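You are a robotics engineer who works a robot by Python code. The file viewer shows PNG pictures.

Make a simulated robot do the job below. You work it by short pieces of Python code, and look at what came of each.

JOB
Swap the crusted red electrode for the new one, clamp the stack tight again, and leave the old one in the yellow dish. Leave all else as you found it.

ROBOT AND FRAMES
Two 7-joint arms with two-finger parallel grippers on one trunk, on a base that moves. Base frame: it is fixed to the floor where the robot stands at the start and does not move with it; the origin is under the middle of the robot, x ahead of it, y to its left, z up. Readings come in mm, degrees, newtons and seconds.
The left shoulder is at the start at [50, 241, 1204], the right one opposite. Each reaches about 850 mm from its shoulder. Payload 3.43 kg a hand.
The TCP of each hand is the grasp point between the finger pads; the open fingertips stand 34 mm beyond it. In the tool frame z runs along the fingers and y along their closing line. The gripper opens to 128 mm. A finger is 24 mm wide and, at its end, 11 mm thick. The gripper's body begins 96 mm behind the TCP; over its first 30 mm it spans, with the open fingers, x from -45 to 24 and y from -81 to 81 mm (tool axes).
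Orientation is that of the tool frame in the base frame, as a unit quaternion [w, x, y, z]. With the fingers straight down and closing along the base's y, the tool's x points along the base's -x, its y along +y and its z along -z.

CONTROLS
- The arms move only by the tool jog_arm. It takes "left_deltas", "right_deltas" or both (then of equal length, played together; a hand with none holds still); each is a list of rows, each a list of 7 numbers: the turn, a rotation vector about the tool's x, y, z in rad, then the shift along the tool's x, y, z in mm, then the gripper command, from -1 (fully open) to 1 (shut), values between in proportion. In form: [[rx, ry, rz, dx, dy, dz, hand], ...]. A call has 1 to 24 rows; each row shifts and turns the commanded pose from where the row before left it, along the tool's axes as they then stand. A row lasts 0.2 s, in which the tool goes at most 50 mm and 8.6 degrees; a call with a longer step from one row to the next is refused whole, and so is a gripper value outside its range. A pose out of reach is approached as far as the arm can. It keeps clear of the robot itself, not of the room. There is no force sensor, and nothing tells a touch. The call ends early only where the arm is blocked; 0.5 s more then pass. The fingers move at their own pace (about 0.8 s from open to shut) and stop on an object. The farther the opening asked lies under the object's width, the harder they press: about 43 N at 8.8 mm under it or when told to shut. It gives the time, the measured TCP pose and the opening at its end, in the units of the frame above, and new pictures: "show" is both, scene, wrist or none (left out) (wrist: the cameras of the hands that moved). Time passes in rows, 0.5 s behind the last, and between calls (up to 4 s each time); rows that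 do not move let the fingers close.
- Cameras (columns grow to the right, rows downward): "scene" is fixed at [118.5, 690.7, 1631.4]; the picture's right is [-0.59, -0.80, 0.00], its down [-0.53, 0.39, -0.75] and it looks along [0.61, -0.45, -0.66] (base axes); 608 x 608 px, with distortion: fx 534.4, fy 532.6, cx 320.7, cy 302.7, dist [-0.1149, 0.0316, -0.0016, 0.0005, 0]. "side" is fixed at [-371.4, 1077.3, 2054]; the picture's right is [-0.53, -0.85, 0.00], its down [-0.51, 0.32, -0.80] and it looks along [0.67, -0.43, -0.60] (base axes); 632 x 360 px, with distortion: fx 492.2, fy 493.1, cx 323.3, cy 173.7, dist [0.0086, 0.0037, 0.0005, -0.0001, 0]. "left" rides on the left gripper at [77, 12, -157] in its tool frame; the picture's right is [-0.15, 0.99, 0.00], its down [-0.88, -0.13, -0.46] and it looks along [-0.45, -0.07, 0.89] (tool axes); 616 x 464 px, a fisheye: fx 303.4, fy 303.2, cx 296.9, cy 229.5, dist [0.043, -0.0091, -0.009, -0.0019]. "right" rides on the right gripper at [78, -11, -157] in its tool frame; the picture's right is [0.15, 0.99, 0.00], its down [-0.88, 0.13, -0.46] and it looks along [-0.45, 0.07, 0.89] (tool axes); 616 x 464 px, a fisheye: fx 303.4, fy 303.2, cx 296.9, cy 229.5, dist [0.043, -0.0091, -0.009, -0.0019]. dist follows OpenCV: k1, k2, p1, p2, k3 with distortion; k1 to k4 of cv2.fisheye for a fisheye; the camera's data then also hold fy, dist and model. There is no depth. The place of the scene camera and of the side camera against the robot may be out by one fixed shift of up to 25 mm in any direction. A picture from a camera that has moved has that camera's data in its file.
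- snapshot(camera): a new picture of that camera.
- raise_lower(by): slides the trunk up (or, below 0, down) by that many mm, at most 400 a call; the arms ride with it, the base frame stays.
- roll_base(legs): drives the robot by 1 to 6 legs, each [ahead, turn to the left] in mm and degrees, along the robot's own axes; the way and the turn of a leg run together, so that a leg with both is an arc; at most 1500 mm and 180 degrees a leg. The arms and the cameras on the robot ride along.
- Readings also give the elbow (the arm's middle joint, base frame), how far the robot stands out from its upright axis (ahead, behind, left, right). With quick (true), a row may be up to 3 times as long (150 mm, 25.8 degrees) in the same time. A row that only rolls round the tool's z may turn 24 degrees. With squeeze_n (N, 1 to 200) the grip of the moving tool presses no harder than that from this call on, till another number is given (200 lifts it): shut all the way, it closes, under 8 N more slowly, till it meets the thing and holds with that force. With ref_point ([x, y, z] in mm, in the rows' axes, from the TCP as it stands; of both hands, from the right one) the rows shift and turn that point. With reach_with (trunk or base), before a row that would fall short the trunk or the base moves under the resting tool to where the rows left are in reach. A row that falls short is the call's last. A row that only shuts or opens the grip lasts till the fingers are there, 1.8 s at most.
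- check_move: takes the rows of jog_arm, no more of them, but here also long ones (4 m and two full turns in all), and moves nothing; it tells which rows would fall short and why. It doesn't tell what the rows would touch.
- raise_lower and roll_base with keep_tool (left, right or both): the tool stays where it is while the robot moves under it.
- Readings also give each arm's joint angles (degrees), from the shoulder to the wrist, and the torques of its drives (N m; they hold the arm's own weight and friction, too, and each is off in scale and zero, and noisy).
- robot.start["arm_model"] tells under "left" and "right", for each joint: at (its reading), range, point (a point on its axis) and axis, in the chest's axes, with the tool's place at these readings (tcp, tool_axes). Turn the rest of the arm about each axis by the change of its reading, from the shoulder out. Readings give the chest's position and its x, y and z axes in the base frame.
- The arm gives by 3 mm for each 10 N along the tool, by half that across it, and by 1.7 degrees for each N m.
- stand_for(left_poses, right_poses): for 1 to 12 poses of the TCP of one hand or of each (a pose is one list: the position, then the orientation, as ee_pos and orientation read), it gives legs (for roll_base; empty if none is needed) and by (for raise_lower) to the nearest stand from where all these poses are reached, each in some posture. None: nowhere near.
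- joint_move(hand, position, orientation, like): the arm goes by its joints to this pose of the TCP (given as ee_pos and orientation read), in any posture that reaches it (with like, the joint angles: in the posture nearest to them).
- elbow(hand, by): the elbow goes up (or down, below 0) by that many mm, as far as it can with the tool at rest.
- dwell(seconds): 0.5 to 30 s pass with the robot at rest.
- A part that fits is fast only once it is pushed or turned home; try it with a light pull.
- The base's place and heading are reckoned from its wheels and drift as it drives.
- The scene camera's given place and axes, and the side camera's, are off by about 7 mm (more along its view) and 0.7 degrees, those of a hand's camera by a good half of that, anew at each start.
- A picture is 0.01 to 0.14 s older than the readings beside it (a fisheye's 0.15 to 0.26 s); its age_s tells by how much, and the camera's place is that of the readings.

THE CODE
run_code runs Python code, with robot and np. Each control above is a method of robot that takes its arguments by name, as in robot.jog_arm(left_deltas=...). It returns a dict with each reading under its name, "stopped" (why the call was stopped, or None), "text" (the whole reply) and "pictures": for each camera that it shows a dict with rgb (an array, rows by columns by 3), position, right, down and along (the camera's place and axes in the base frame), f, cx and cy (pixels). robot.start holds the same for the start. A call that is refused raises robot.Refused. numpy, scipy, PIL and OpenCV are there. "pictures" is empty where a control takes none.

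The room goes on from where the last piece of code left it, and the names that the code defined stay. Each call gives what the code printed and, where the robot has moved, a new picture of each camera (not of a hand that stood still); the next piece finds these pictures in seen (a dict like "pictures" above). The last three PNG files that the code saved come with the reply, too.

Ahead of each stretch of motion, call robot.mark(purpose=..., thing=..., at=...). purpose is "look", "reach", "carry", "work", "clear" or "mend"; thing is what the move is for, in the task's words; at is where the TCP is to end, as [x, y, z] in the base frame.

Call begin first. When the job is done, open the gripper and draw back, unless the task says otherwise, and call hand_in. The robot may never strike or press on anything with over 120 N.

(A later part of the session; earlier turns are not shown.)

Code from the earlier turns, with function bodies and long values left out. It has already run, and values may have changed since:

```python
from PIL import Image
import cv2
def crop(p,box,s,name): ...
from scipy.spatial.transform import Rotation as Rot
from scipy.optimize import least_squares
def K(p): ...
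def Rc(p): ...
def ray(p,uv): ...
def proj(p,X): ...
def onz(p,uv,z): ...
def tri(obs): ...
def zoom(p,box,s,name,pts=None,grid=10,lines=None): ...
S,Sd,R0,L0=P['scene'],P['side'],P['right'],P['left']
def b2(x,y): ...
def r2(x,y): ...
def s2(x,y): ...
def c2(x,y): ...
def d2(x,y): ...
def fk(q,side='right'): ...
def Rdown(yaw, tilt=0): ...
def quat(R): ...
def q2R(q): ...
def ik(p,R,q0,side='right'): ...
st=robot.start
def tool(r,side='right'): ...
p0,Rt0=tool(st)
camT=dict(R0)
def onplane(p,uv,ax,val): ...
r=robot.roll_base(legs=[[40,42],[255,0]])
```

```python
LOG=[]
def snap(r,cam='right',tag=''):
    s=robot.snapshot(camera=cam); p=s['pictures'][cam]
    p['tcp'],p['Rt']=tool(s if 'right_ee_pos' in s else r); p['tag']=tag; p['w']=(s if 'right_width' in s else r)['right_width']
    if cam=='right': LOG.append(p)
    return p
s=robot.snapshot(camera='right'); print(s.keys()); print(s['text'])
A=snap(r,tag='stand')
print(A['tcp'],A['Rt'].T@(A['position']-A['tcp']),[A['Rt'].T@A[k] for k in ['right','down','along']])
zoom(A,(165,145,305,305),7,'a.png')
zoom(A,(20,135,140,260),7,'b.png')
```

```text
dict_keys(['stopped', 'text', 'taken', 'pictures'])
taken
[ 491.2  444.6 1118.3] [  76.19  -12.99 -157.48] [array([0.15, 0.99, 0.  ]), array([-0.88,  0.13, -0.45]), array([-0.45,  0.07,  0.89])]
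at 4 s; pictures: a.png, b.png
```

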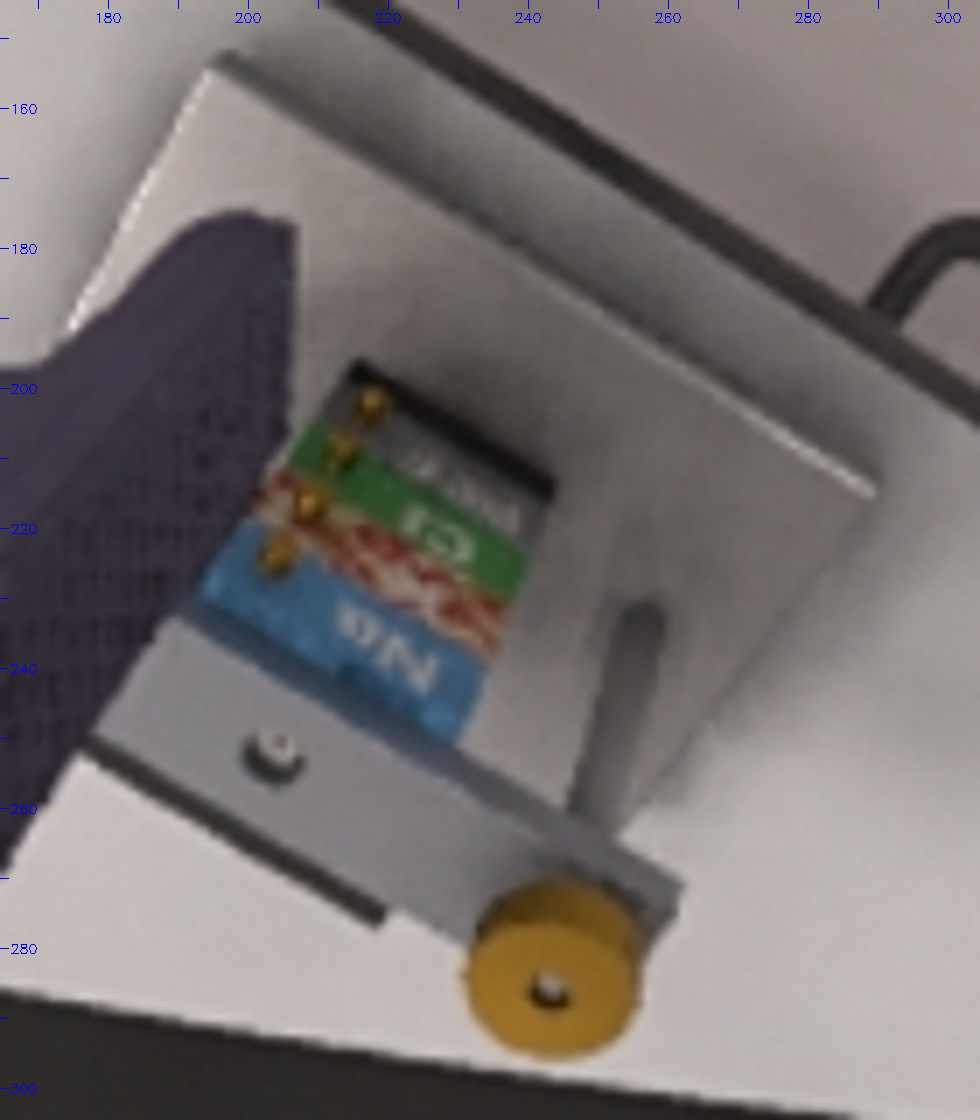

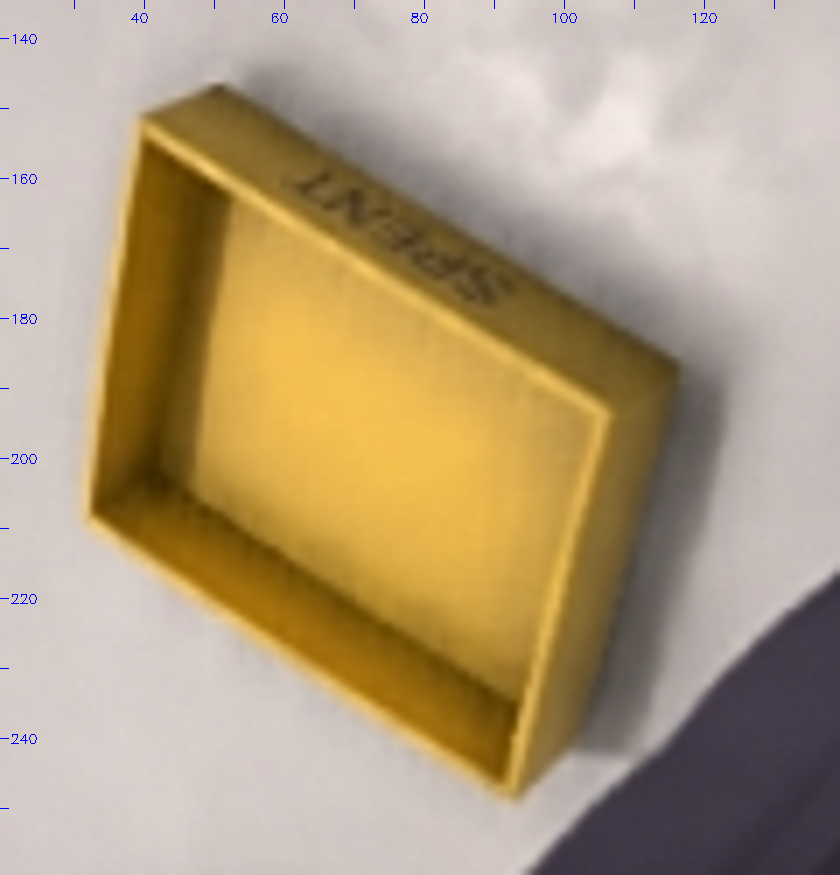

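```python
def zz(box,s): return lambda x,y:(box[0]+x/s-.5,box[1]+y/s-.5)
a2=zz((165,145),7); ad=zz((20,135),7)
for n,a,r_,s_ in [('nutL',a2(550,990),r2(675,710),b2(241,441)),('hole',a2(273,757),r2(440,715),b2(414,348)),('plFL',a2(878,495),r2(545,148),b2(387,935)),('postL',a2(640,620),r2(415,330),b2(297,762)),('barFL',a2(680,908),r2(702,600),b2(255,562))]:
    print(n,tri([(A,a),(R0,r_)]),tri([(A,a),(S,s_)]))
print('plFR',tri([(A,a2(210,68)),(S,b2(795,540))]))
for a,s_ in [(ad(140,118),d2(866,283)),(ad(610,410),d2(500,632)),(ad(515,800),d2(115,435)),(ad(88,520),d2(492,118))]: print('dish',tri([(A,a),(S,s_)]))
S1=seen['scene']
p,Rt=tool(r)
pts=[p+Rt@np.array(v) for v in [(12,73,34),(-12,73,34),(12,64,34),(-12,64,34)]]
zoom(S1,(250,340,330,460),7,'a.png',pts=proj(S1,pts))
```

```text
nutL (array([ 606.88,  493.69, 1032.26]), [array([-0.6,  0.3]), array([ 0.2, -0.3])]) (array([ 612.25,  500.35, 1012.62]), [array([ 3. , -4.5]), array([-2.3, -3.3])])
hole (array([ 621.5 ,  444.9 , 1013.93]), [array([-0.6,  0.3]), array([ 0.2, -0.4])]) (array([629.48, 448.86, 990.98]), [array([ 2.8, -4.1]), array([-2.1, -2.9])])
plFL (array([555.57, 503.52, 914.36]), [array([-0.5,  0.2]), array([ 0.2, -0.3])]) (array([558.28, 509.2 , 891.82]), [array([ 1. , -2.5]), array([-1.9, -1.4])])
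postL (array([606.2 , 493.6 , 916.72]), [array([ 0.1, -0. ]), array([-0.,  0.])]) (array([615.03, 500.58, 887.22]), [array([ 1.4, -2.8]), array([-2. , -1.8])])
barFL (array([ 591.33,  502.  , 1016.69]), [array([-1.1,  0.5]), array([ 0.3, -0.6])]) (array([595.33, 509.4 , 995.15]), [array([ 2.8, -4.7]), array([-2.6, -3.2])])
plFR (array([607.85, 359.62, 869.6 ]), [array([ 0.5, -1.6]), array([-1.1, -0.6])])
dish (array([846.31, 127.01, 825.56]), [array([ 3.1, -2.2]), array([-0.9, -3.1])])
dish (array([756.96, 298.71, 873.43]), [array([ 2.4, -2.9]), array([-1.6, -2.5])])
dish (array([843.15, 342.23, 896.48]), [array([ 3.9, -2.8]), array([-0.9, -4. ])])
dish (array([878.76, 212.32, 903.27]), [array([ 4.8, -1.4]), array([ 0.5, -4.3])])
at 4 s; pictures: a.png
```

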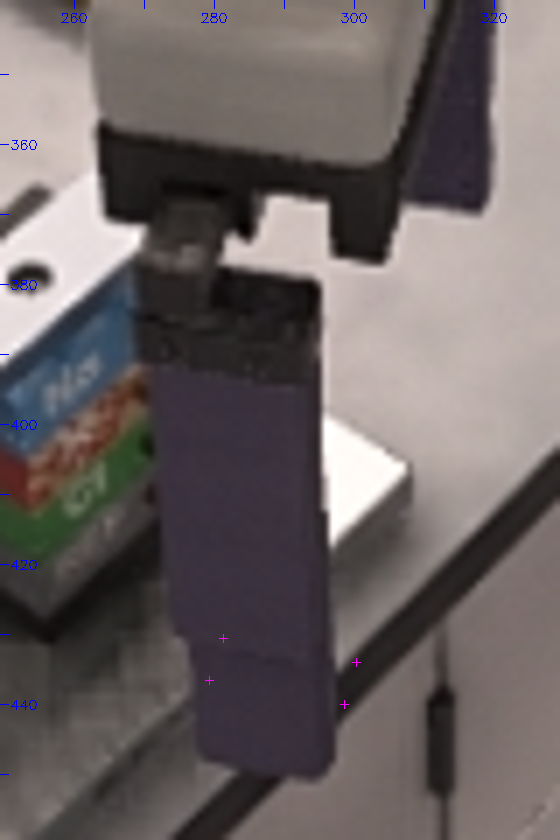

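```python
from scipy.spatial.transform import Slerp
class C: pass
c=C(); c.p,c.R=tool(r); c.yaw=np.degrees(np.arctan2(-c.R[1,0],-c.R[0,0])); c.w=128.; c.r=r
print(c.yaw)
def g(w): return float(np.clip(1-2*w/128.,-1,1))
HIST=[]
def build(seq):
    rows=[];p,R=c.p.copy(),c.R.copy()
    for (pn,yaw,w) in seq:
        Rn=Rdown(yaw); rv=Rot.from_matrix(R.T@Rn).as_rotvec(); rv[np.abs(rv)<1e-7]=0
        rows.append([*map(float,rv),*map(float,R.T@(np.array(pn)-p)),g(w)]); p,R=np.array(pn,float),Rn
    return rows
def play(seq,quiet=False,**kw):
    for i in range(0,len(seq),24):
        part=seq[i:i+24]
        r=robot.jog_arm(right_deltas=build(part),**kw)
        c.p,c.yaw,c.w=np.array(part[-1][0],float),part[-1][1],part[-1][2]; c.R=Rdown(c.yaw); c.r=r
        p,R=tool(r); e=np.degrees(Rot.from_matrix(R@c.R.T).as_rotvec())
        HIST.append((c.p.copy(),c.yaw,p,e,r))
        if not quiet: print('t',r['t'],'cmd',c.p,round(c.yaw,1),'err',p-c.p,'rot',e,'w',r['right_width'],'q',np.array(r['right_joint angles']),'tq',np.array(r['right_joint torques']))
        if r['stopped']: print('STOPPED',r['stopped'],r['text']); break
    return r
def line(p1,yaw1=None,w1=None,n=None,frm=None,step=40,rot=8.3,ease=False):
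    p0,y0,w0=frm if frm is not None else (c.p,c.yaw,c.w)
    p0=np.array(p0,float);p1=p0 if p1 is None else np.array(p1,float);yaw1=y0 if yaw1 is None else yaw1;w1=w0 if w1 is None else w1
    if n is None: n=max(1,int(np.ceil(max(np.linalg.norm(p1-p0)/step,abs(yaw1-y0)/rot)-1e-9)))
    ts=np.arange(1,n+1)/n
    if ease: ts=ts*ts*(3-2*ts)
    return [(p0+(p1-p0)*t,y0+(yaw1-y0)*t,w0+(w1-w0)*t) for t in ts]
def shot(tag=''):
    p=snap(c.r,tag=tag); p['cp']=c.p.copy(); p['cyaw']=c.yaw; return p
robot.mark(purpose="reach",thing="left thumb nut",at=[607,494,1053])
seq=line((560,465,1112),c.yaw-8,110,n=2)
seq+=line((590,482,1108),-40,90,frm=seq[-1],rot=23)
try: r=play(seq)
except robot.Refused as e: print('refused',e)
B=shot('way1')
```

```text
41.729284204213386
refused row 3 steps farther than a row can; nothing moved
at 4 s; pictures: scene, side
```

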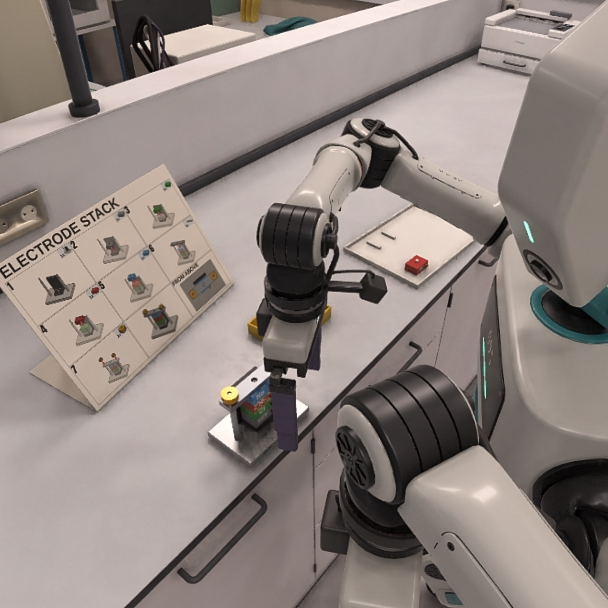

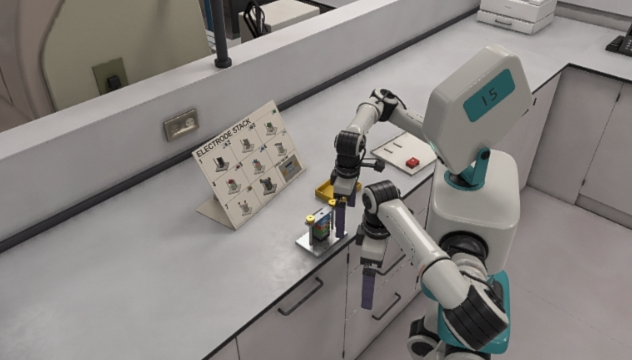

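```python
LOG.pop()
robot.mark(purpose="reach",thing="left thumb nut",at=[607,494,1053])
r=play(line((585,478,1108),-33,90))
B=shot('way1')
```

```text
t 6.5 cmd [ 585.  478. 1108.] -33.0 err [1.4 1.1 1.6] rot [-0.14 -0.08 -0.35] w 89.9 q [113.1  12.1 -95.9  80.  -67.5  93.2 -37.6] tq [14.64  0.71  5.4  -2.41  0.18  0.06 -0.06]
at 6 s; pictures: scene, right, side
```

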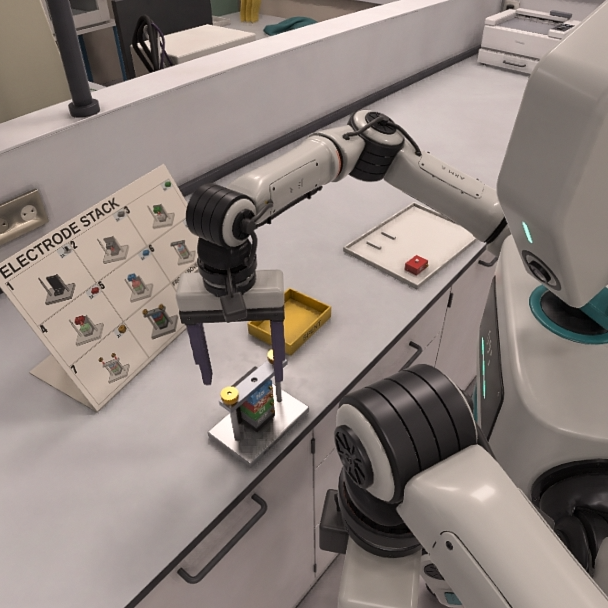

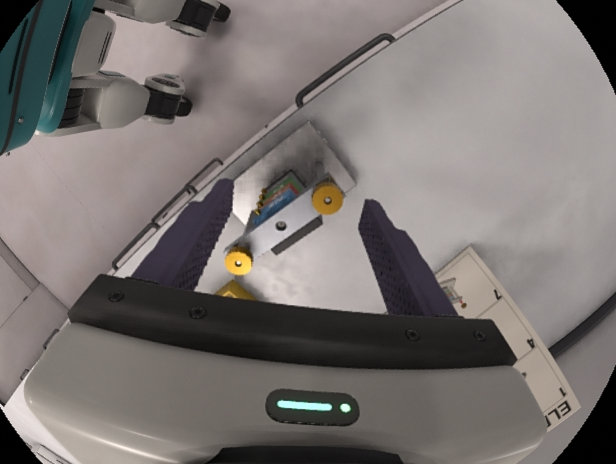

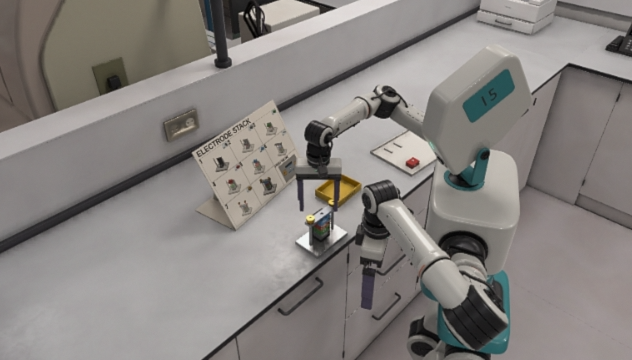

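```python
r=play(line((606,493,1100),-105,70))
Cc=shot('way2')
zoom(B,(215,110,365,290),6,'a.png')
zoom(Cc,(200,130,380,310),6,'b.png')
```

```text
t 9.1 cmd [ 606.  493. 1100.] -105.0 err [ 1.6 -0.3  0.7] rot [ 0.07 -0.09  0.05] w 70.4 q [ 116.1    9.8 -104.3   74.4  -62.9   88.4   27.6] tq [14.88  0.88  5.04 -2.75  0.17  0.1  -0.01]
at 9 s; pictures: scene, right, side, a.png, b.png
```

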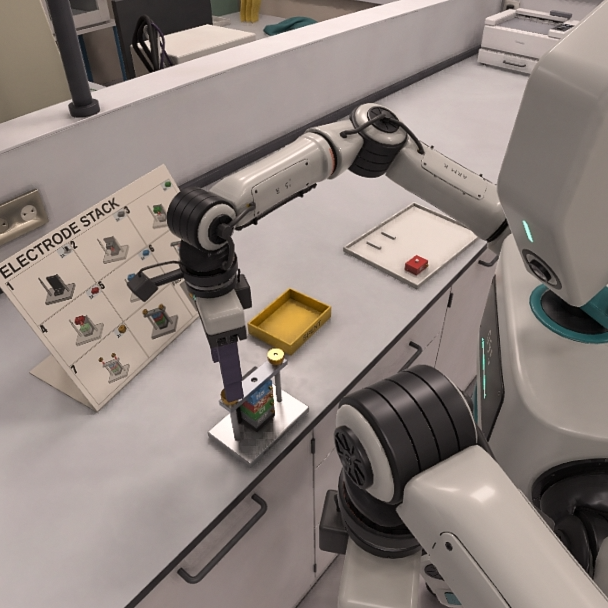

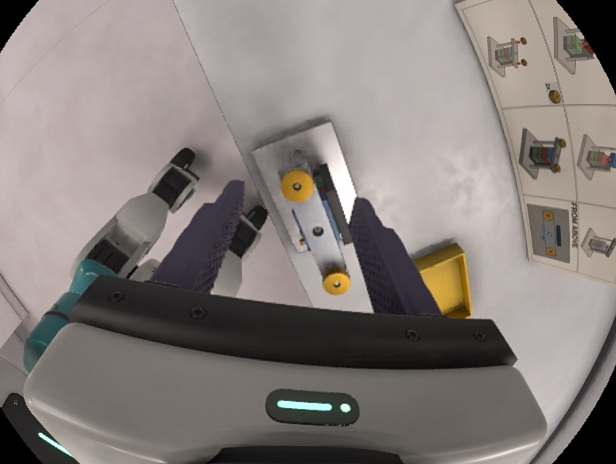

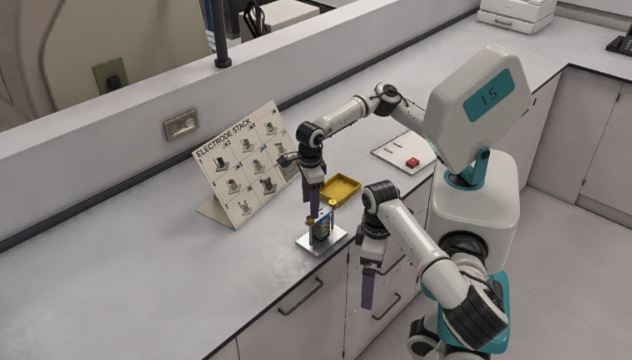

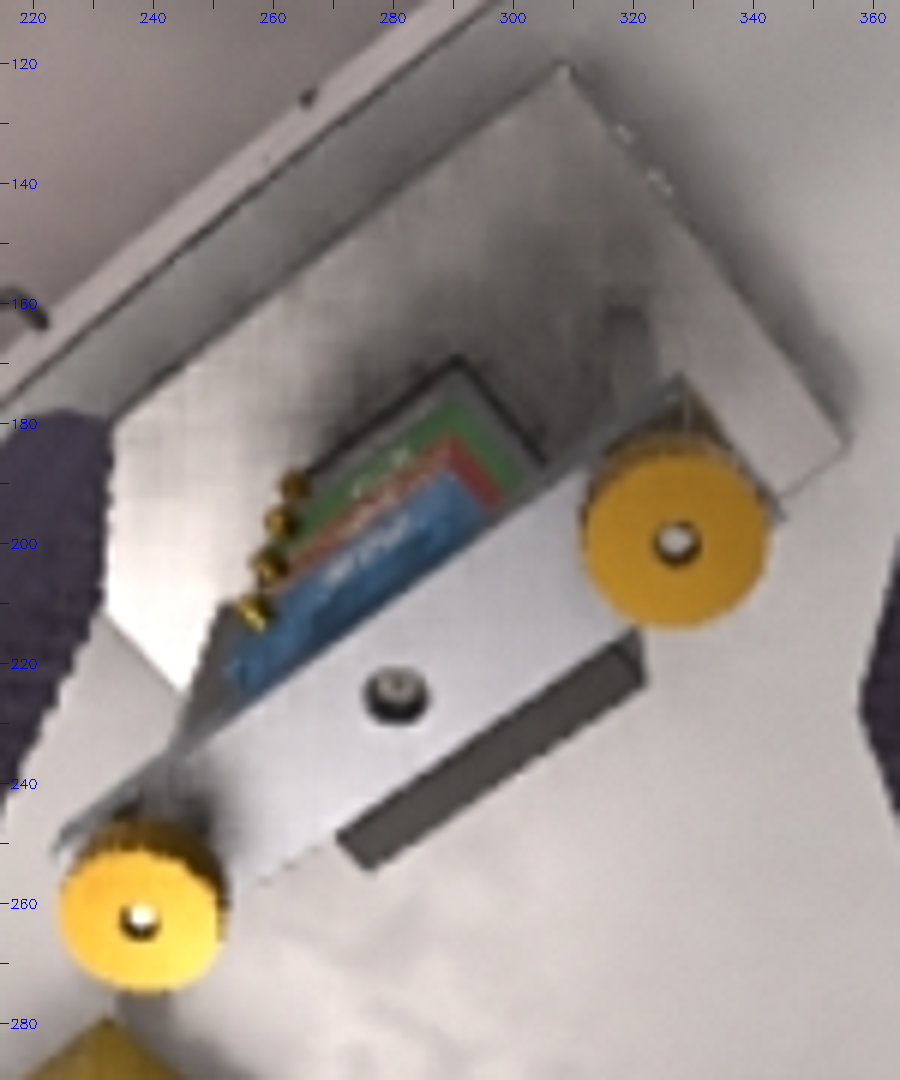

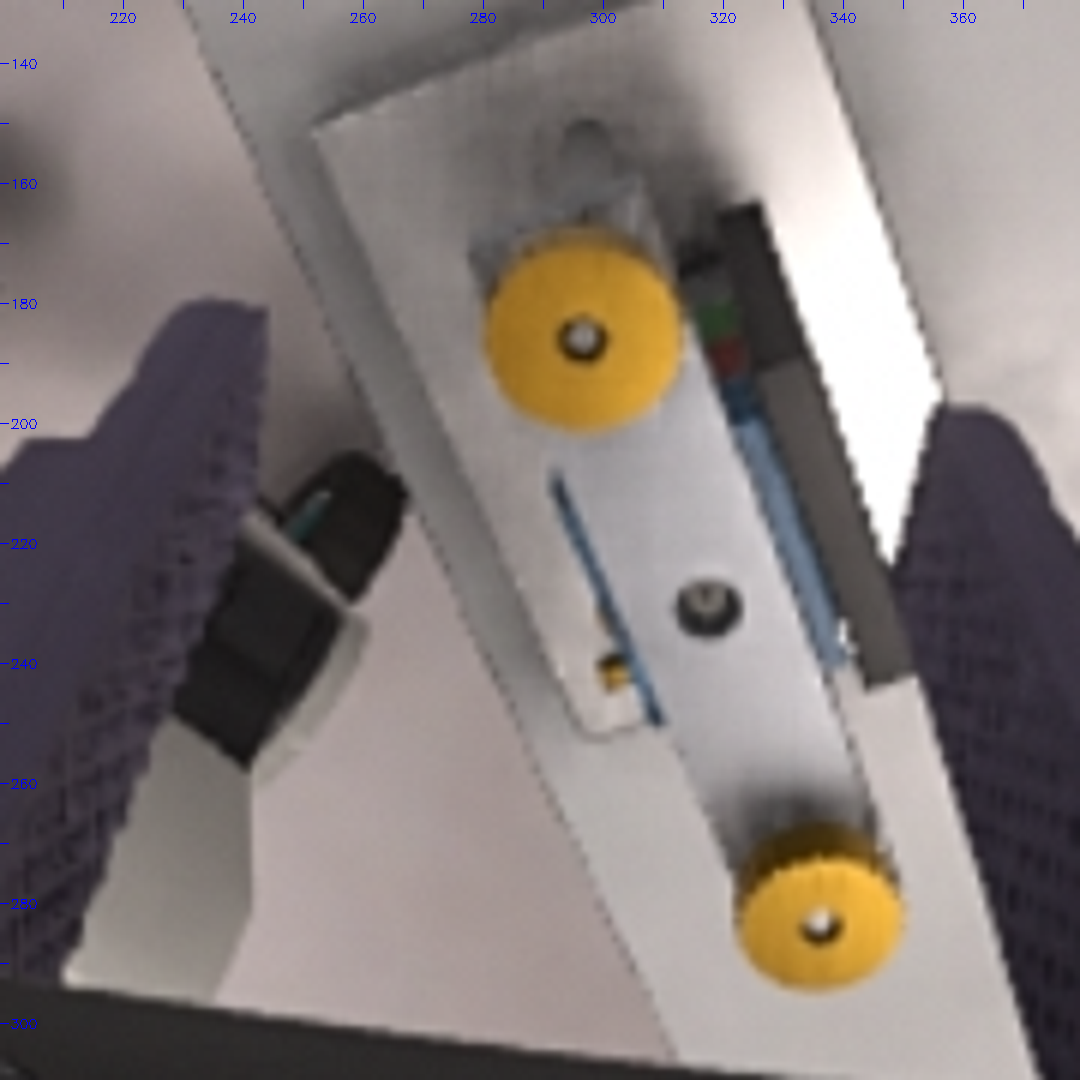

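```python
bB=zz((215,110),6); bC=zz((200,130),6)
OBS={'nutL':[(A,a2(550,991)),(B,bB(677,543)),(Cc,bC(583,339))],'nutR':[(B,bB(141,921)),(Cc,bC(821,925))],
'hole':[(A,a2(273,757)),(B,bB(397,696)),(Cc,bC(709,607))],'plFL':[(A,a2(878,495)),(B,bB(563,62)),(Cc,bC(312,128))],
'wallR':[(B,bB(370,871)),(Cc,bC(915,675))],'wallL':[(A,a2(380,928)),(B,bB(648,685)),(Cc,bC(808,358))]}
for k,v in OBS.items(): print(k,tri(v))
im=Image.fromarray(Cc['rgb']).crop((450,0,616,290)).rotate(90,expand=True); im.resize((im.width*4,im.height*4),Image.BICUBIC).save('a.png')
for p in LOG: print(p['Rt'].T@(p['position']-p['tcp']), np.degrees(Rot.from_matrix(Rc(p)@p['Rt']).as_rotvec()))
```

```text
nutL (array([ 608.77,  494.31, 1030.69]), [array([-1.2,  0.5]), array([-0.6, -0.6]), array([-0.8, -1.1])])
nutR (array([ 635.16,  392.48, 1027.62]), [array([-0.5,  0.9]), array([-0.5, -0.8])])
hole (array([ 621.7 ,  444.34, 1014.07]), [array([-1.2,  0.2]), array([-0. ,  0.1]), array([-1.2, -1. ])])
plFL (array([556.74, 504.18, 911.65]), [array([-0.8,  0.2]), array([-0.9,  0.4]), array([-1. , -1.2])])
wallR (array([ 654.94,  421.81, 1002.72]), [array([-0.4,  0.7]), array([-0.4, -0.7])])
wallL (array([ 639.93,  479.26, 1004.56]), [array([-1.8,  0.5]), array([-0.3, -0.7]), array([-1.3, -1.3])])
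[  76.19  -12.99 -157.48] [ 22.2   19.27 -79.97]
[  77.24  -13.23 -156.38] [ 22.34  19.19 -79.82]
[  78.     -9.81 -157.79] [ 22.3   19.27 -79.97]
at 9 s; pictures: a.png
```

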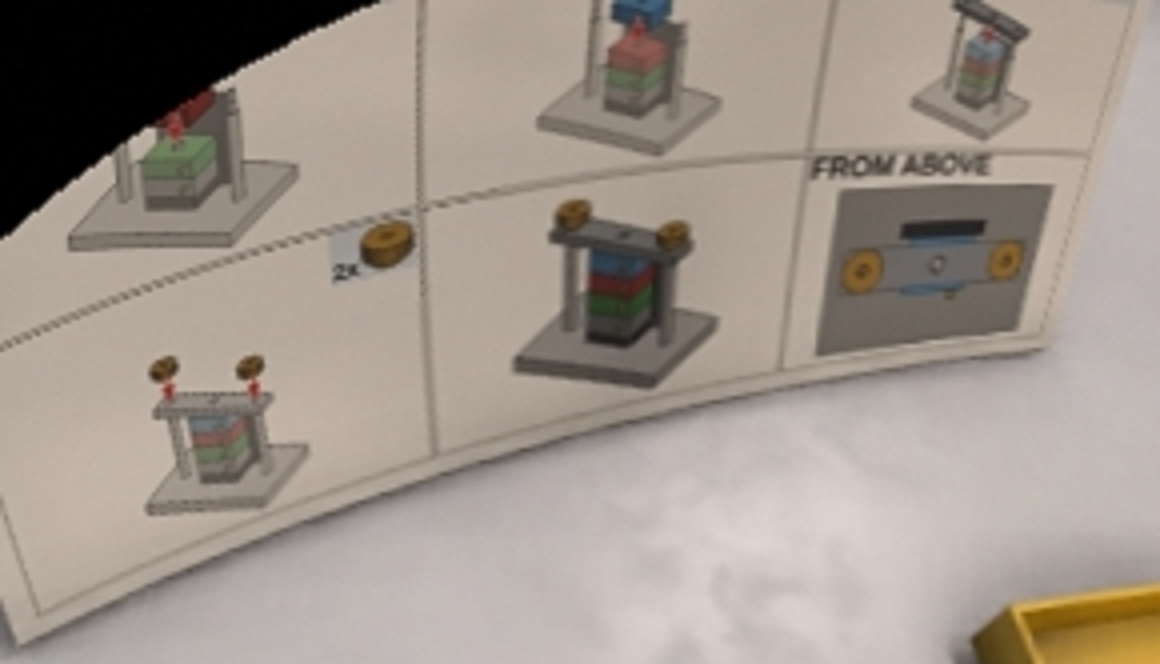

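```python
r=play(line((607.5,494,1088),-175,60))
D=shot('way3')
zoom(D,(200,130,400,300),6,'a.png')
```

```text
t 11.5 cmd [ 607.5  494.  1088. ] -175.0 err [ 1.3 -0.6  0.5] rot [ 0.11  0.   -0.3 ] w 60.3 q [ 121.     7.8 -113.9   74.9  -55.    81.9   94.9] tq [15.29  1.38  5.15 -3.44  0.02 -0.02 -0.15]
at 12 s; pictures: scene, right, side, a.png
```

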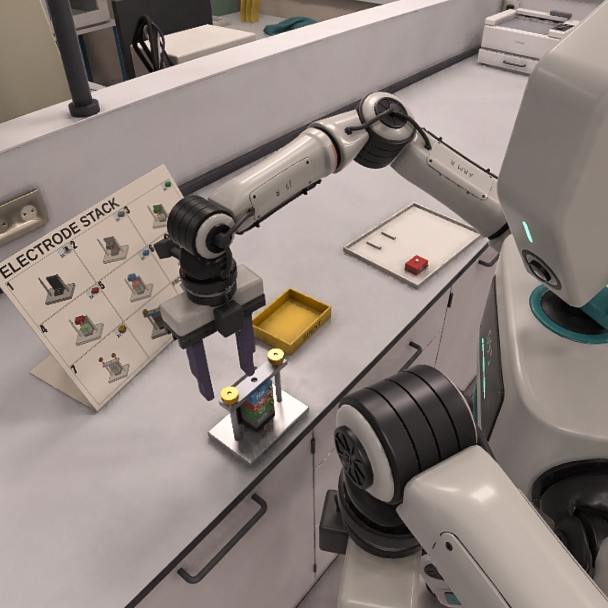

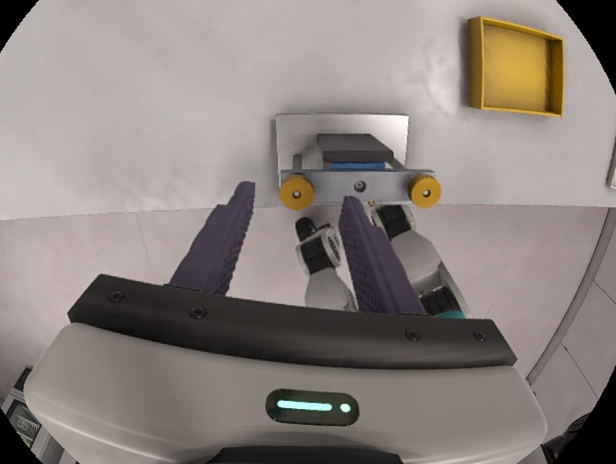

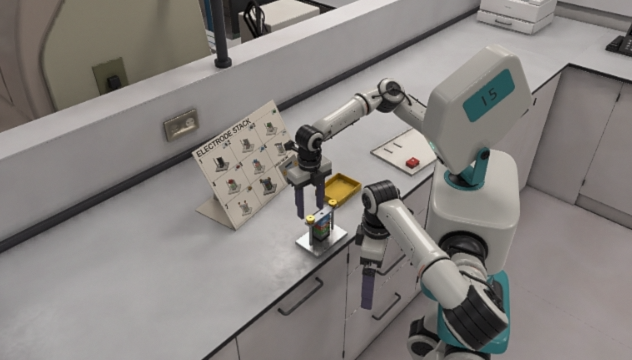

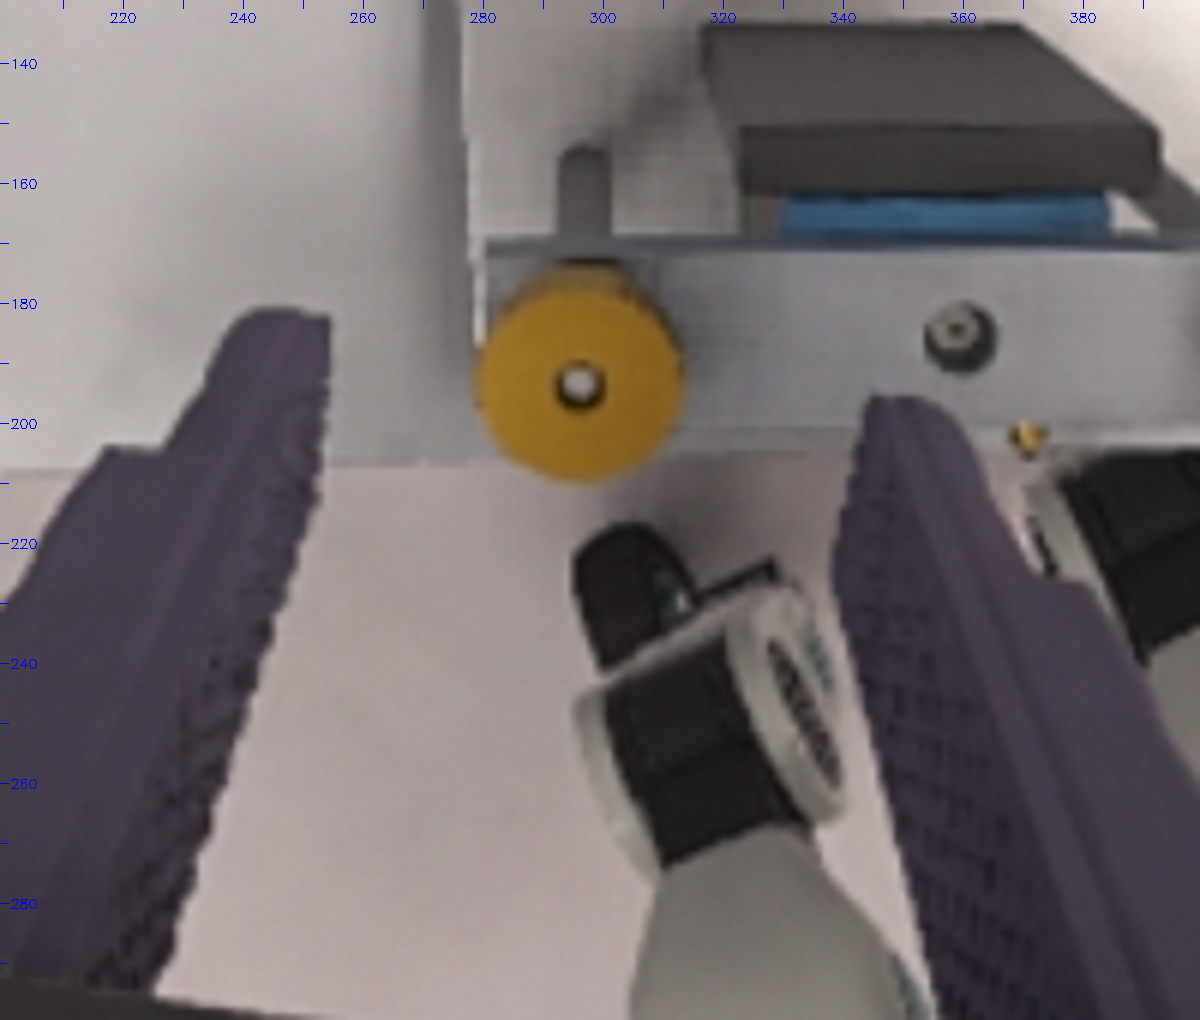

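```python
bD=zz((200,130),6)
OBS['nutL'].append((D,bD(580,386))); OBS['hole'].append((D,bD(960,339))); OBS['wallL'].append((D,bD(738,127))); OBS['wallR'].append((D,bD(1157,125)))
zoom(D,(380,100,460,220),8,'a.png')
zoom(D,(260,100,340,220),8,'b.png')
zoom(Cc,(240,105,370,210),8,'c.png')
```

```text
at 12 s; pictures: a.png, b.png, c.png
```

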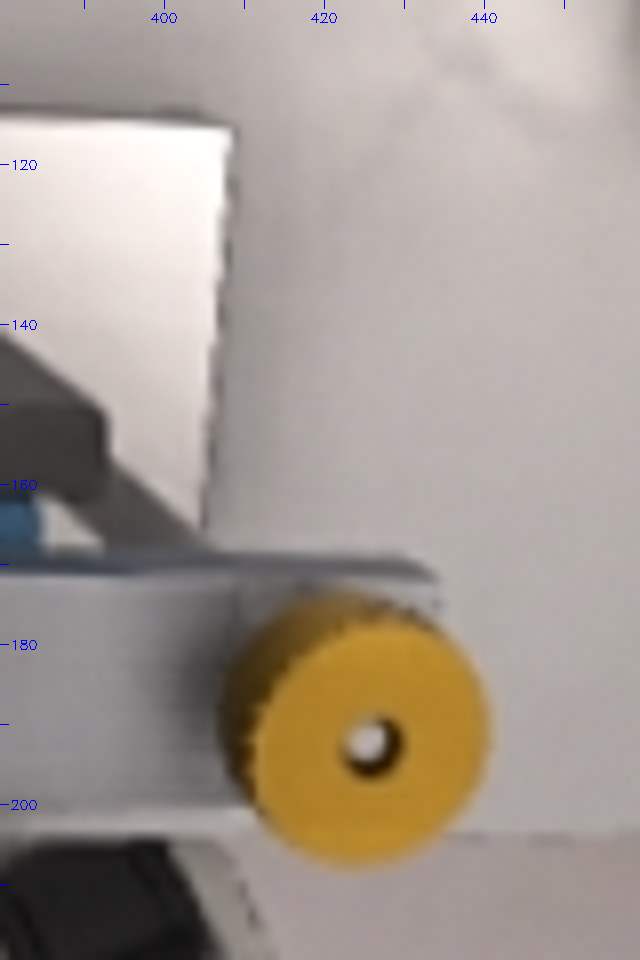

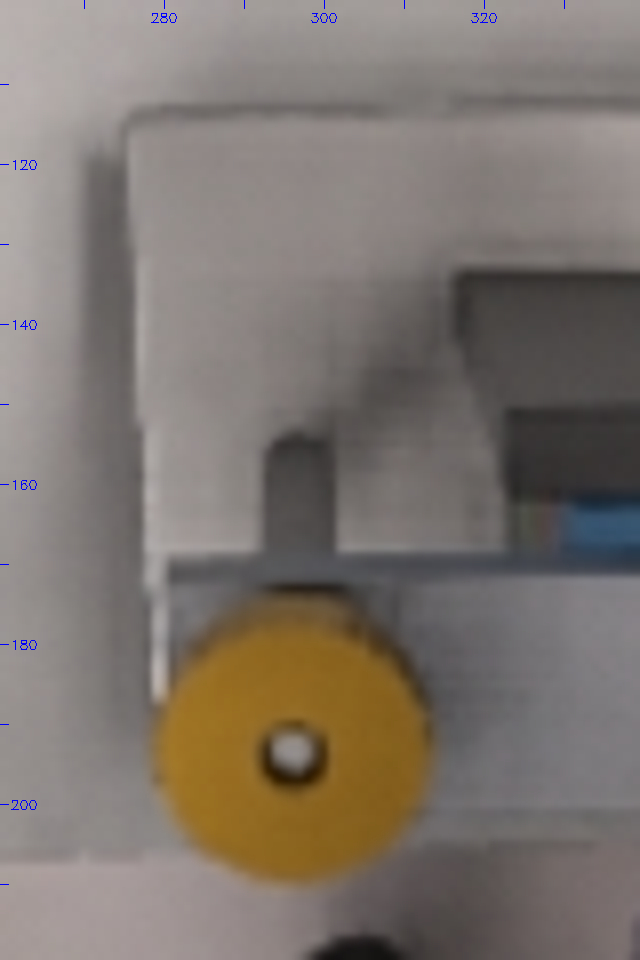

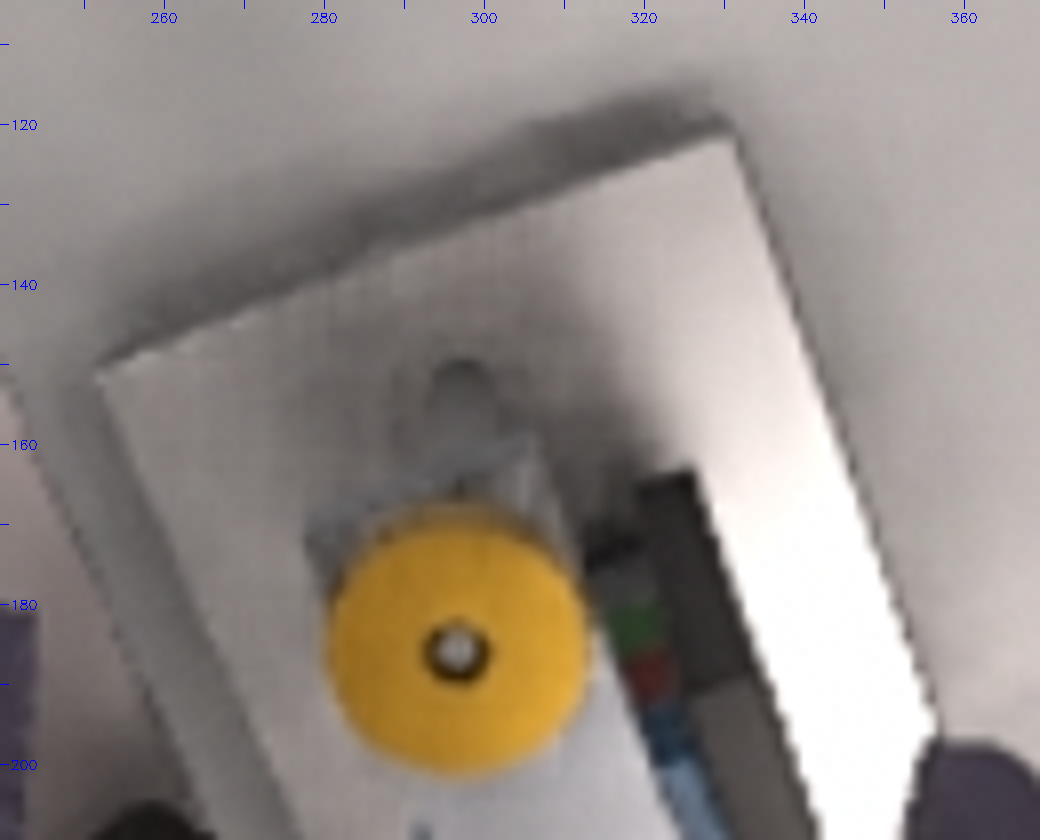

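```python
d1=zz((380,100),8); d2_=zz((260,100),8); c3=zz((240,105),8)
OBS['nutR'].append((D,d1(372,745)))
OBS['plBL']=[(B,bB(850,447)),(Cc,c3(733,137)),(D,d2_(125,121))]
OBS['wallBL']=[(Cc,c3(692,470)),(D,d2_(452,270))]
OBS['plFL'][2]=(Cc,c3(96,376))
# finger tip near corners: (width, side, uv)
FING=[(128.,+1,(389.3,202.7)),(128.,-1,(206.8,176)),(60.2,+1,bD(868,396)),(60.2,-1,bD(331,315)),(70.2,-1,bC(268,310)),(70.2,+1,bC(942,402))]
Rn=Rot.from_rotvec(np.radians([22.28,19.24,-79.92])).as_matrix()   # tool->camera, nominal
tn=np.array([77.6,-11.3,-157.])
INTR={k:A[k] for k in ['f','fy','cx','cy','dist','model']}
def mkcam(p,R,t,Rcm):
    M=Rcm@R.T; d=dict(INTR); d.update(position=p+R@t,right=M[0],down=M[1],along=M[2]); return d
def prior_pose(v):
    # fuse TCP reading, camera-place reading and (if known) the commanded pose
    Rv=Rot.from_matrix([v['Rt'],(Rn.T@Rc(v)).T]).mean().as_matrix()
    pv=(v['tcp']+v['position']-Rv@tn)/2
    return pv,Rv
def BA(OBS,FING,verbose=True):
    views=[];
    for o in OBS.values():
        for v,_ in o:
            if not any(v is w for w in views): views.append(v)
    names=list(OBS); X0=[tri(OBS[n])[0] for n in names]; pp=[prior_pose(v) for v in views]
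    idx=lambda v:[i for i,w in enumerate(views) if w is v][0]
    def unpack(x):
        t=tn+x[:3]; Rcm=Rot.from_rotvec(np.radians(x[3:6])).as_matrix()@Rn; fg=x[6:10]
        dv=x[10:10+6*len(views)].reshape(-1,6); X=x[10+6*len(views):].reshape(-1,3)
        poses=[(pp[i][0]+dv[i,:3],Rot.from_rotvec(np.radians(dv[i,3:])).as_matrix()@pp[i][1]) for i in range(len(views))]
        return t,Rcm,fg,dv,X,poses
    def f(x):
        t,Rcm,fg,dv,X,poses=unpack(x); cams=[mkcam(p,R,t,Rcm) for p,R in poses]; res=[]
        for j,n in enumerate(names):
            for v,uv in OBS[n]: res+=list((proj(cams[idx(v)],X[j])[0]-uv)/.35)
        ct=mkcam(np.zeros(3),np.eye(3),t,Rcm)
        for w,sd,uv in FING: res+=list((proj(ct,[11.5+fg[0],sd*(w/2+fg[3])+fg[1],33.7+fg[2]])[0]-uv)/.5)
        res+=list(x[:3]/3)+list(x[3:6]/.4)+list(fg/[1,.3,.6,.5])+list((dv/[.6,.6,.6,.1,.1,.1]).ravel())
        return np.array(res)
    s=least_squares(f,np.r_[np.zeros(10+6*len(views)),np.ravel(X0)])
    t,Rcm,fg,dv,X,poses=unpack(s.x); sd=np.sqrt(np.diag(np.linalg.inv(s.jac.T@s.jac)))
    for v,(p,R) in zip(views,poses): v['cam']=mkcam(p,R,t,Rcm); v['cam']['rgb']=v['rgb']; v['pp']=p; v['RR']=R
    if verbose:
        print('cost',2*s.cost,len(s.fun)-len(s.x),'t',t,sd[:3],'rot',s.x[3:6],sd[3:6],'fg',fg)
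        for v,(p,R),d in zip(views,poses,dv): print(' view',v['tag'],p,'-cmd',p-v.get('cp',p),'d',d)
        for j,n in enumerate(names): print(n,X[j],sd[10+6*len(views)+3*j:][:3],[tuple(np.round(proj(v['cam'],X[j])[0]-uv,1).tolist()) for v,uv in OBS[n]])
    return t,Rcm,dict(zip(names,X))
tc,Rcm,XX=BA(OBS,FING)
```

```text
cost 170.4022280364454 40 t [  79.46  -11.98 -162.28] [1.13 0.62 1.37] rot [0.05 0.1  0.19] [0.23 0.14 0.14] fg [ 0.04 -0.11  0.21  1.85]
 view stand [ 492.56  444.22 1118.9 ] -cmd [0. 0. 0.] d [ 0.24 -0.16  0.37  0.03 -0.02 -0.05]
 view way1 [ 585.88  478.1  1108.9 ] -cmd [0.88 0.1  0.9 ] d [-0.17 -0.15 -0.39 -0.04 -0.01  0.12]
 view way2 [ 608.51  492.97 1100.96] -cmd [ 2.51 -0.03  0.96] d [ 0.15  0.29 -0.15  0.06  0.02 -0.04]
 view way3 [ 608.77  493.15 1088.52] -cmd [ 1.27 -0.85  0.52] d [-0.22  0.02  0.17 -0.04 -0.01 -0.05]
nutL [ 608.1   494.68 1033.46] [0.42 0.4  1.99] [(0.1, 0.1), (-0.4, -0.2), (0.4, 0.3), (-0.5, -0.1)]
nutR [ 634.18  392.66 1030.9 ] [0.6  0.89 2.15] [(-0.0, 0.2), (-0.4, 0.1), (-0.1, -0.3)]
hole [ 621.19  444.23 1016.77] [0.49 0.47 2.12] [(0.1, -0.2), (0.2, 0.2), (-0.2, 0.3), (-0.2, -0.2)]
plFL [555.27 504.24 914.68] [0.52 0.53 3.23] [(0.3, 0.1), (-0.5, 0.5), (-0.2, -0.4)]
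wallR [ 654.92  421.77 1003.63] [0.71 0.73 2.43] [(0.2, -0.2), (0.3, -0.5), (0.4, 0.5)]
wallL [ 639.9   479.7  1006.69] [0.58 0.42 2.25] [(-0.6, 0.1), (0.2, -0.4), (0.0, -0.3), (0.3, 0.3)]
plBL [650.13 527.96 917.09] [0.77 0.66 3.59] [(0.3, -0.2), (-0.0, 0.3), (0.1, -0.1)]
wallBL [640.24 480.34 918.05] [0.7  0.65 4.16] [(-0.0, 0.0), (-0.0, -0.0)]
at 12 s; pictures: none, as the robot has not moved
```

```python
import inspect
ct=mkcam(np.zeros(3),np.eye(3),tc,Rcm)
for w,sd,uv in FING: print(w,sd,proj(ct,[11.5,sd*(w/2+1.85),33.9])[0]-uv, onplane(ct,uv,2,34), onplane(camT,uv,2,34))
tc2,Rcm2,XX2=BA(OBS,[])
ct2=mkcam(np.zeros(3),np.eye(3),tc2,Rcm2)
for w,sd,uv in FING: print(w,sd,onplane(ct2,uv,2,34))
```

```text
128.0 1 [1.99 0.11] [11.3  64.39 34.  ] [10.21 62.61 34.  ]
128.0 -1 [-0.88  0.2 ] [ 11.69 -65.25  34.  ] [ 10.93 -62.71  34.  ]
60.2 1 [ 1.7  -0.06] [11.23 30.8  34.  ] [10.23 30.07 34.  ]
60.2 -1 [-0.65  0.22] [ 11.68 -31.53  34.  ] [ 10.84 -30.18  34.  ]
70.2 -1 [2.63 0.11] [ 11.3  -38.78  34.  ] [ 10.49 -37.18  34.  ]
70.2 1 [-3.71  0.02] [11.91 39.57 34.  ] [10.87 38.57 34.  ]
cost 38.37933453338753 28 t [  79.43  -11.89 -156.97] [1.41 0.9  3.  ] rot [0.01 0.15 0.04] [0.23 0.18 0.29] fg [-0. -0.  0.  0.]
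 view stand [ 492.42  444.4  1118.89] -cmd [0. 0. 0.] d [ 0.11  0.02  0.36  0.04 -0.01 -0.03]
 view way1 [ 585.88  478.1  1108.9 ] -cmd [0.88 0.1  0.9 ] d [-0.17 -0.14 -0.4  -0.05 -0.01  0.12]
 view way2 [ 608.58  492.89 1100.98] -cmd [ 2.58 -0.11  0.98] d [ 0.22  0.21 -0.12  0.05  0.02 -0.04]
 view way3 [ 608.83  493.04 1088.51] -cmd [ 1.33 -0.96  0.51] d [-0.16 -0.09  0.16 -0.04 -0.02 -0.05]
nutL [ 608.15  494.6  1027.82] [0.48 0.46 3.9 ] [(0.1, 0.1), (-0.4, -0.2), (0.4, 0.3), (-0.4, -0.1)]
nutR [ 633.97  392.38 1025.24] [0.8  1.09 4.02] [(-0.0, 0.2), (-0.4, 0.1), (-0.1, -0.3)]
hole [ 621.12  444.06 1011.1 ] [0.58 0.55 4.02] [(0.1, -0.2), (0.2, 0.2), (-0.2, 0.3), (-0.1, -0.2)]
plFL [555.28 504.36 908.73] [0.59 0.59 5.08] [(0.3, 0.1), (-0.5, 0.6), (-0.2, -0.4)]
wallR [654.83 421.46 997.89] [0.91 0.88 4.28] [(0.2, -0.2), (0.3, -0.5), (0.4, 0.4)]
wallL [ 639.95  479.51 1000.98] [0.71 0.52 4.15] [(-0.6, 0.2), (0.2, -0.4), (0.0, -0.3), (0.3, 0.3)]
plBL [650.38 527.84 911.09] [0.95 0.87 5.36] [(0.3, -0.2), (-0.0, 0.3), (0.0, -0.1)]
wallBL [640.33 480.14 912.01] [0.82 0.73 5.77] [(-0.0, 0.0), (-0.0, -0.0)]
128.0 1 [13.04 62.28 34.  ]
128.0 -1 [ 13.78 -63.84  34.  ]
60.2 1 [13.06 29.59 34.  ]
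60.2 -1 [ 13.68 -31.04  34.  ]
70.2 -1 [ 13.33 -38.09  34.  ]
70.2 1 [13.71 38.13 34.  ]
at 12 s; pictures: none, as the robot has not moved
```

```python
D2=shot('way3b'); D3=shot('way3c')
print(D['age_s'],D2['age_s'],D['position'],D2['position'],D3['position'])
gr=lambda p:cv2.cvtColor(p['rgb'],cv2.COLOR_RGB2GRAY).astype(np.float32)
for box in [(265,100,450,180),(460,10,580,130),(200,170,260,230),(335,190,385,240)]:
    x0,y0,x1,y1=box
    for Q in (D2,D3):
        W=np.eye(2,3,dtype=np.float32); cv2.findTransformECC(gr(D)[y0:y1,x0:x1],gr(Q)[y0:y1,x0:x1],W,cv2.MOTION_TRANSLATION); print(box,W[:,2])
print(np.abs(gr(D2)-gr(D3)).mean())
```

```text
0.237 0.237 [ 685.8  510.5 1245.1] [ 685.8  510.5 1245.1] [ 685.8  510.5 1245.1]
(265, 100, 450, 180) [ 0.   -0.01]
(265, 100, 450, 180) [ 0.01 -0.01]
(460, 10, 580, 130) [ 0.   -0.01]
(460, 10, 580, 130) [ 0.01 -0.  ]
(200, 170, 260, 230) [-0.  0.]
(200, 170, 260, 230) [ 0.01 -0.01]
(335, 190, 385, 240) [ 0. -0.]
(335, 190, 385, 240) [0.01 0.01]
5.5331707
at 12 s; pictures: none, as the robot has not moved
```

```python
LOG.pop();LOG.pop()
def avg(cam,n=10):
    ps=[robot.snapshot(camera=cam)['pictures'][cam] for _ in range(n)]
    p=dict(ps[-1]); p['f32']=np.mean([q['rgb'].astype(np.float32) for q in ps],0); p['rgb']=np.clip(p['f32']+.5,0,255).astype(np.uint8); return p
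def shot(tag='',n=10,wait=0):
    if wait: c.r=robot.dwell(seconds=wait)
    p=avg('right',n); p['tcp'],p['Rt']=tool(c.r); p['tag']=tag; p['w']=c.r['right_width']; p['cp']=c.p.copy(); p['cyaw']=c.yaw; LOG.append(p); return p
import time; t0=time.time()
D2=shot('way3b',wait=.5); print(time.time()-t0,c.r['t'],D2['position'],D2['tcp'],D2['w'])
for box in [(265,100,450,180),(460,10,580,130),(200,170,260,230),(335,190,385,240)]:
    x0,y0,x1,y1=box
    W=np.eye(2,3,dtype=np.float32); cv2.findTransformECC(gr(D)[y0:y1,x0:x1],gr(D2)[y0:y1,x0:x1],W,cv2.MOTION_TRANSLATION); print(box,W[:,2])
zoom(D2,(220,140,400,250),6,'a.png')
```

```text
11.094066858291626 12.0 [ 685.8  510.7 1245.1] [ 608.9  493.4 1088.5] 60.3
(265, 100, 450, 180) [0.03 0.32]
(460, 10, 580, 130) [0.25 0.78]
(200, 170, 260, 230) [ 0.02 -0.  ]
(335, 190, 385, 240) [-0.15  0.23]
at 12 s; pictures: scene, side, a.png
```

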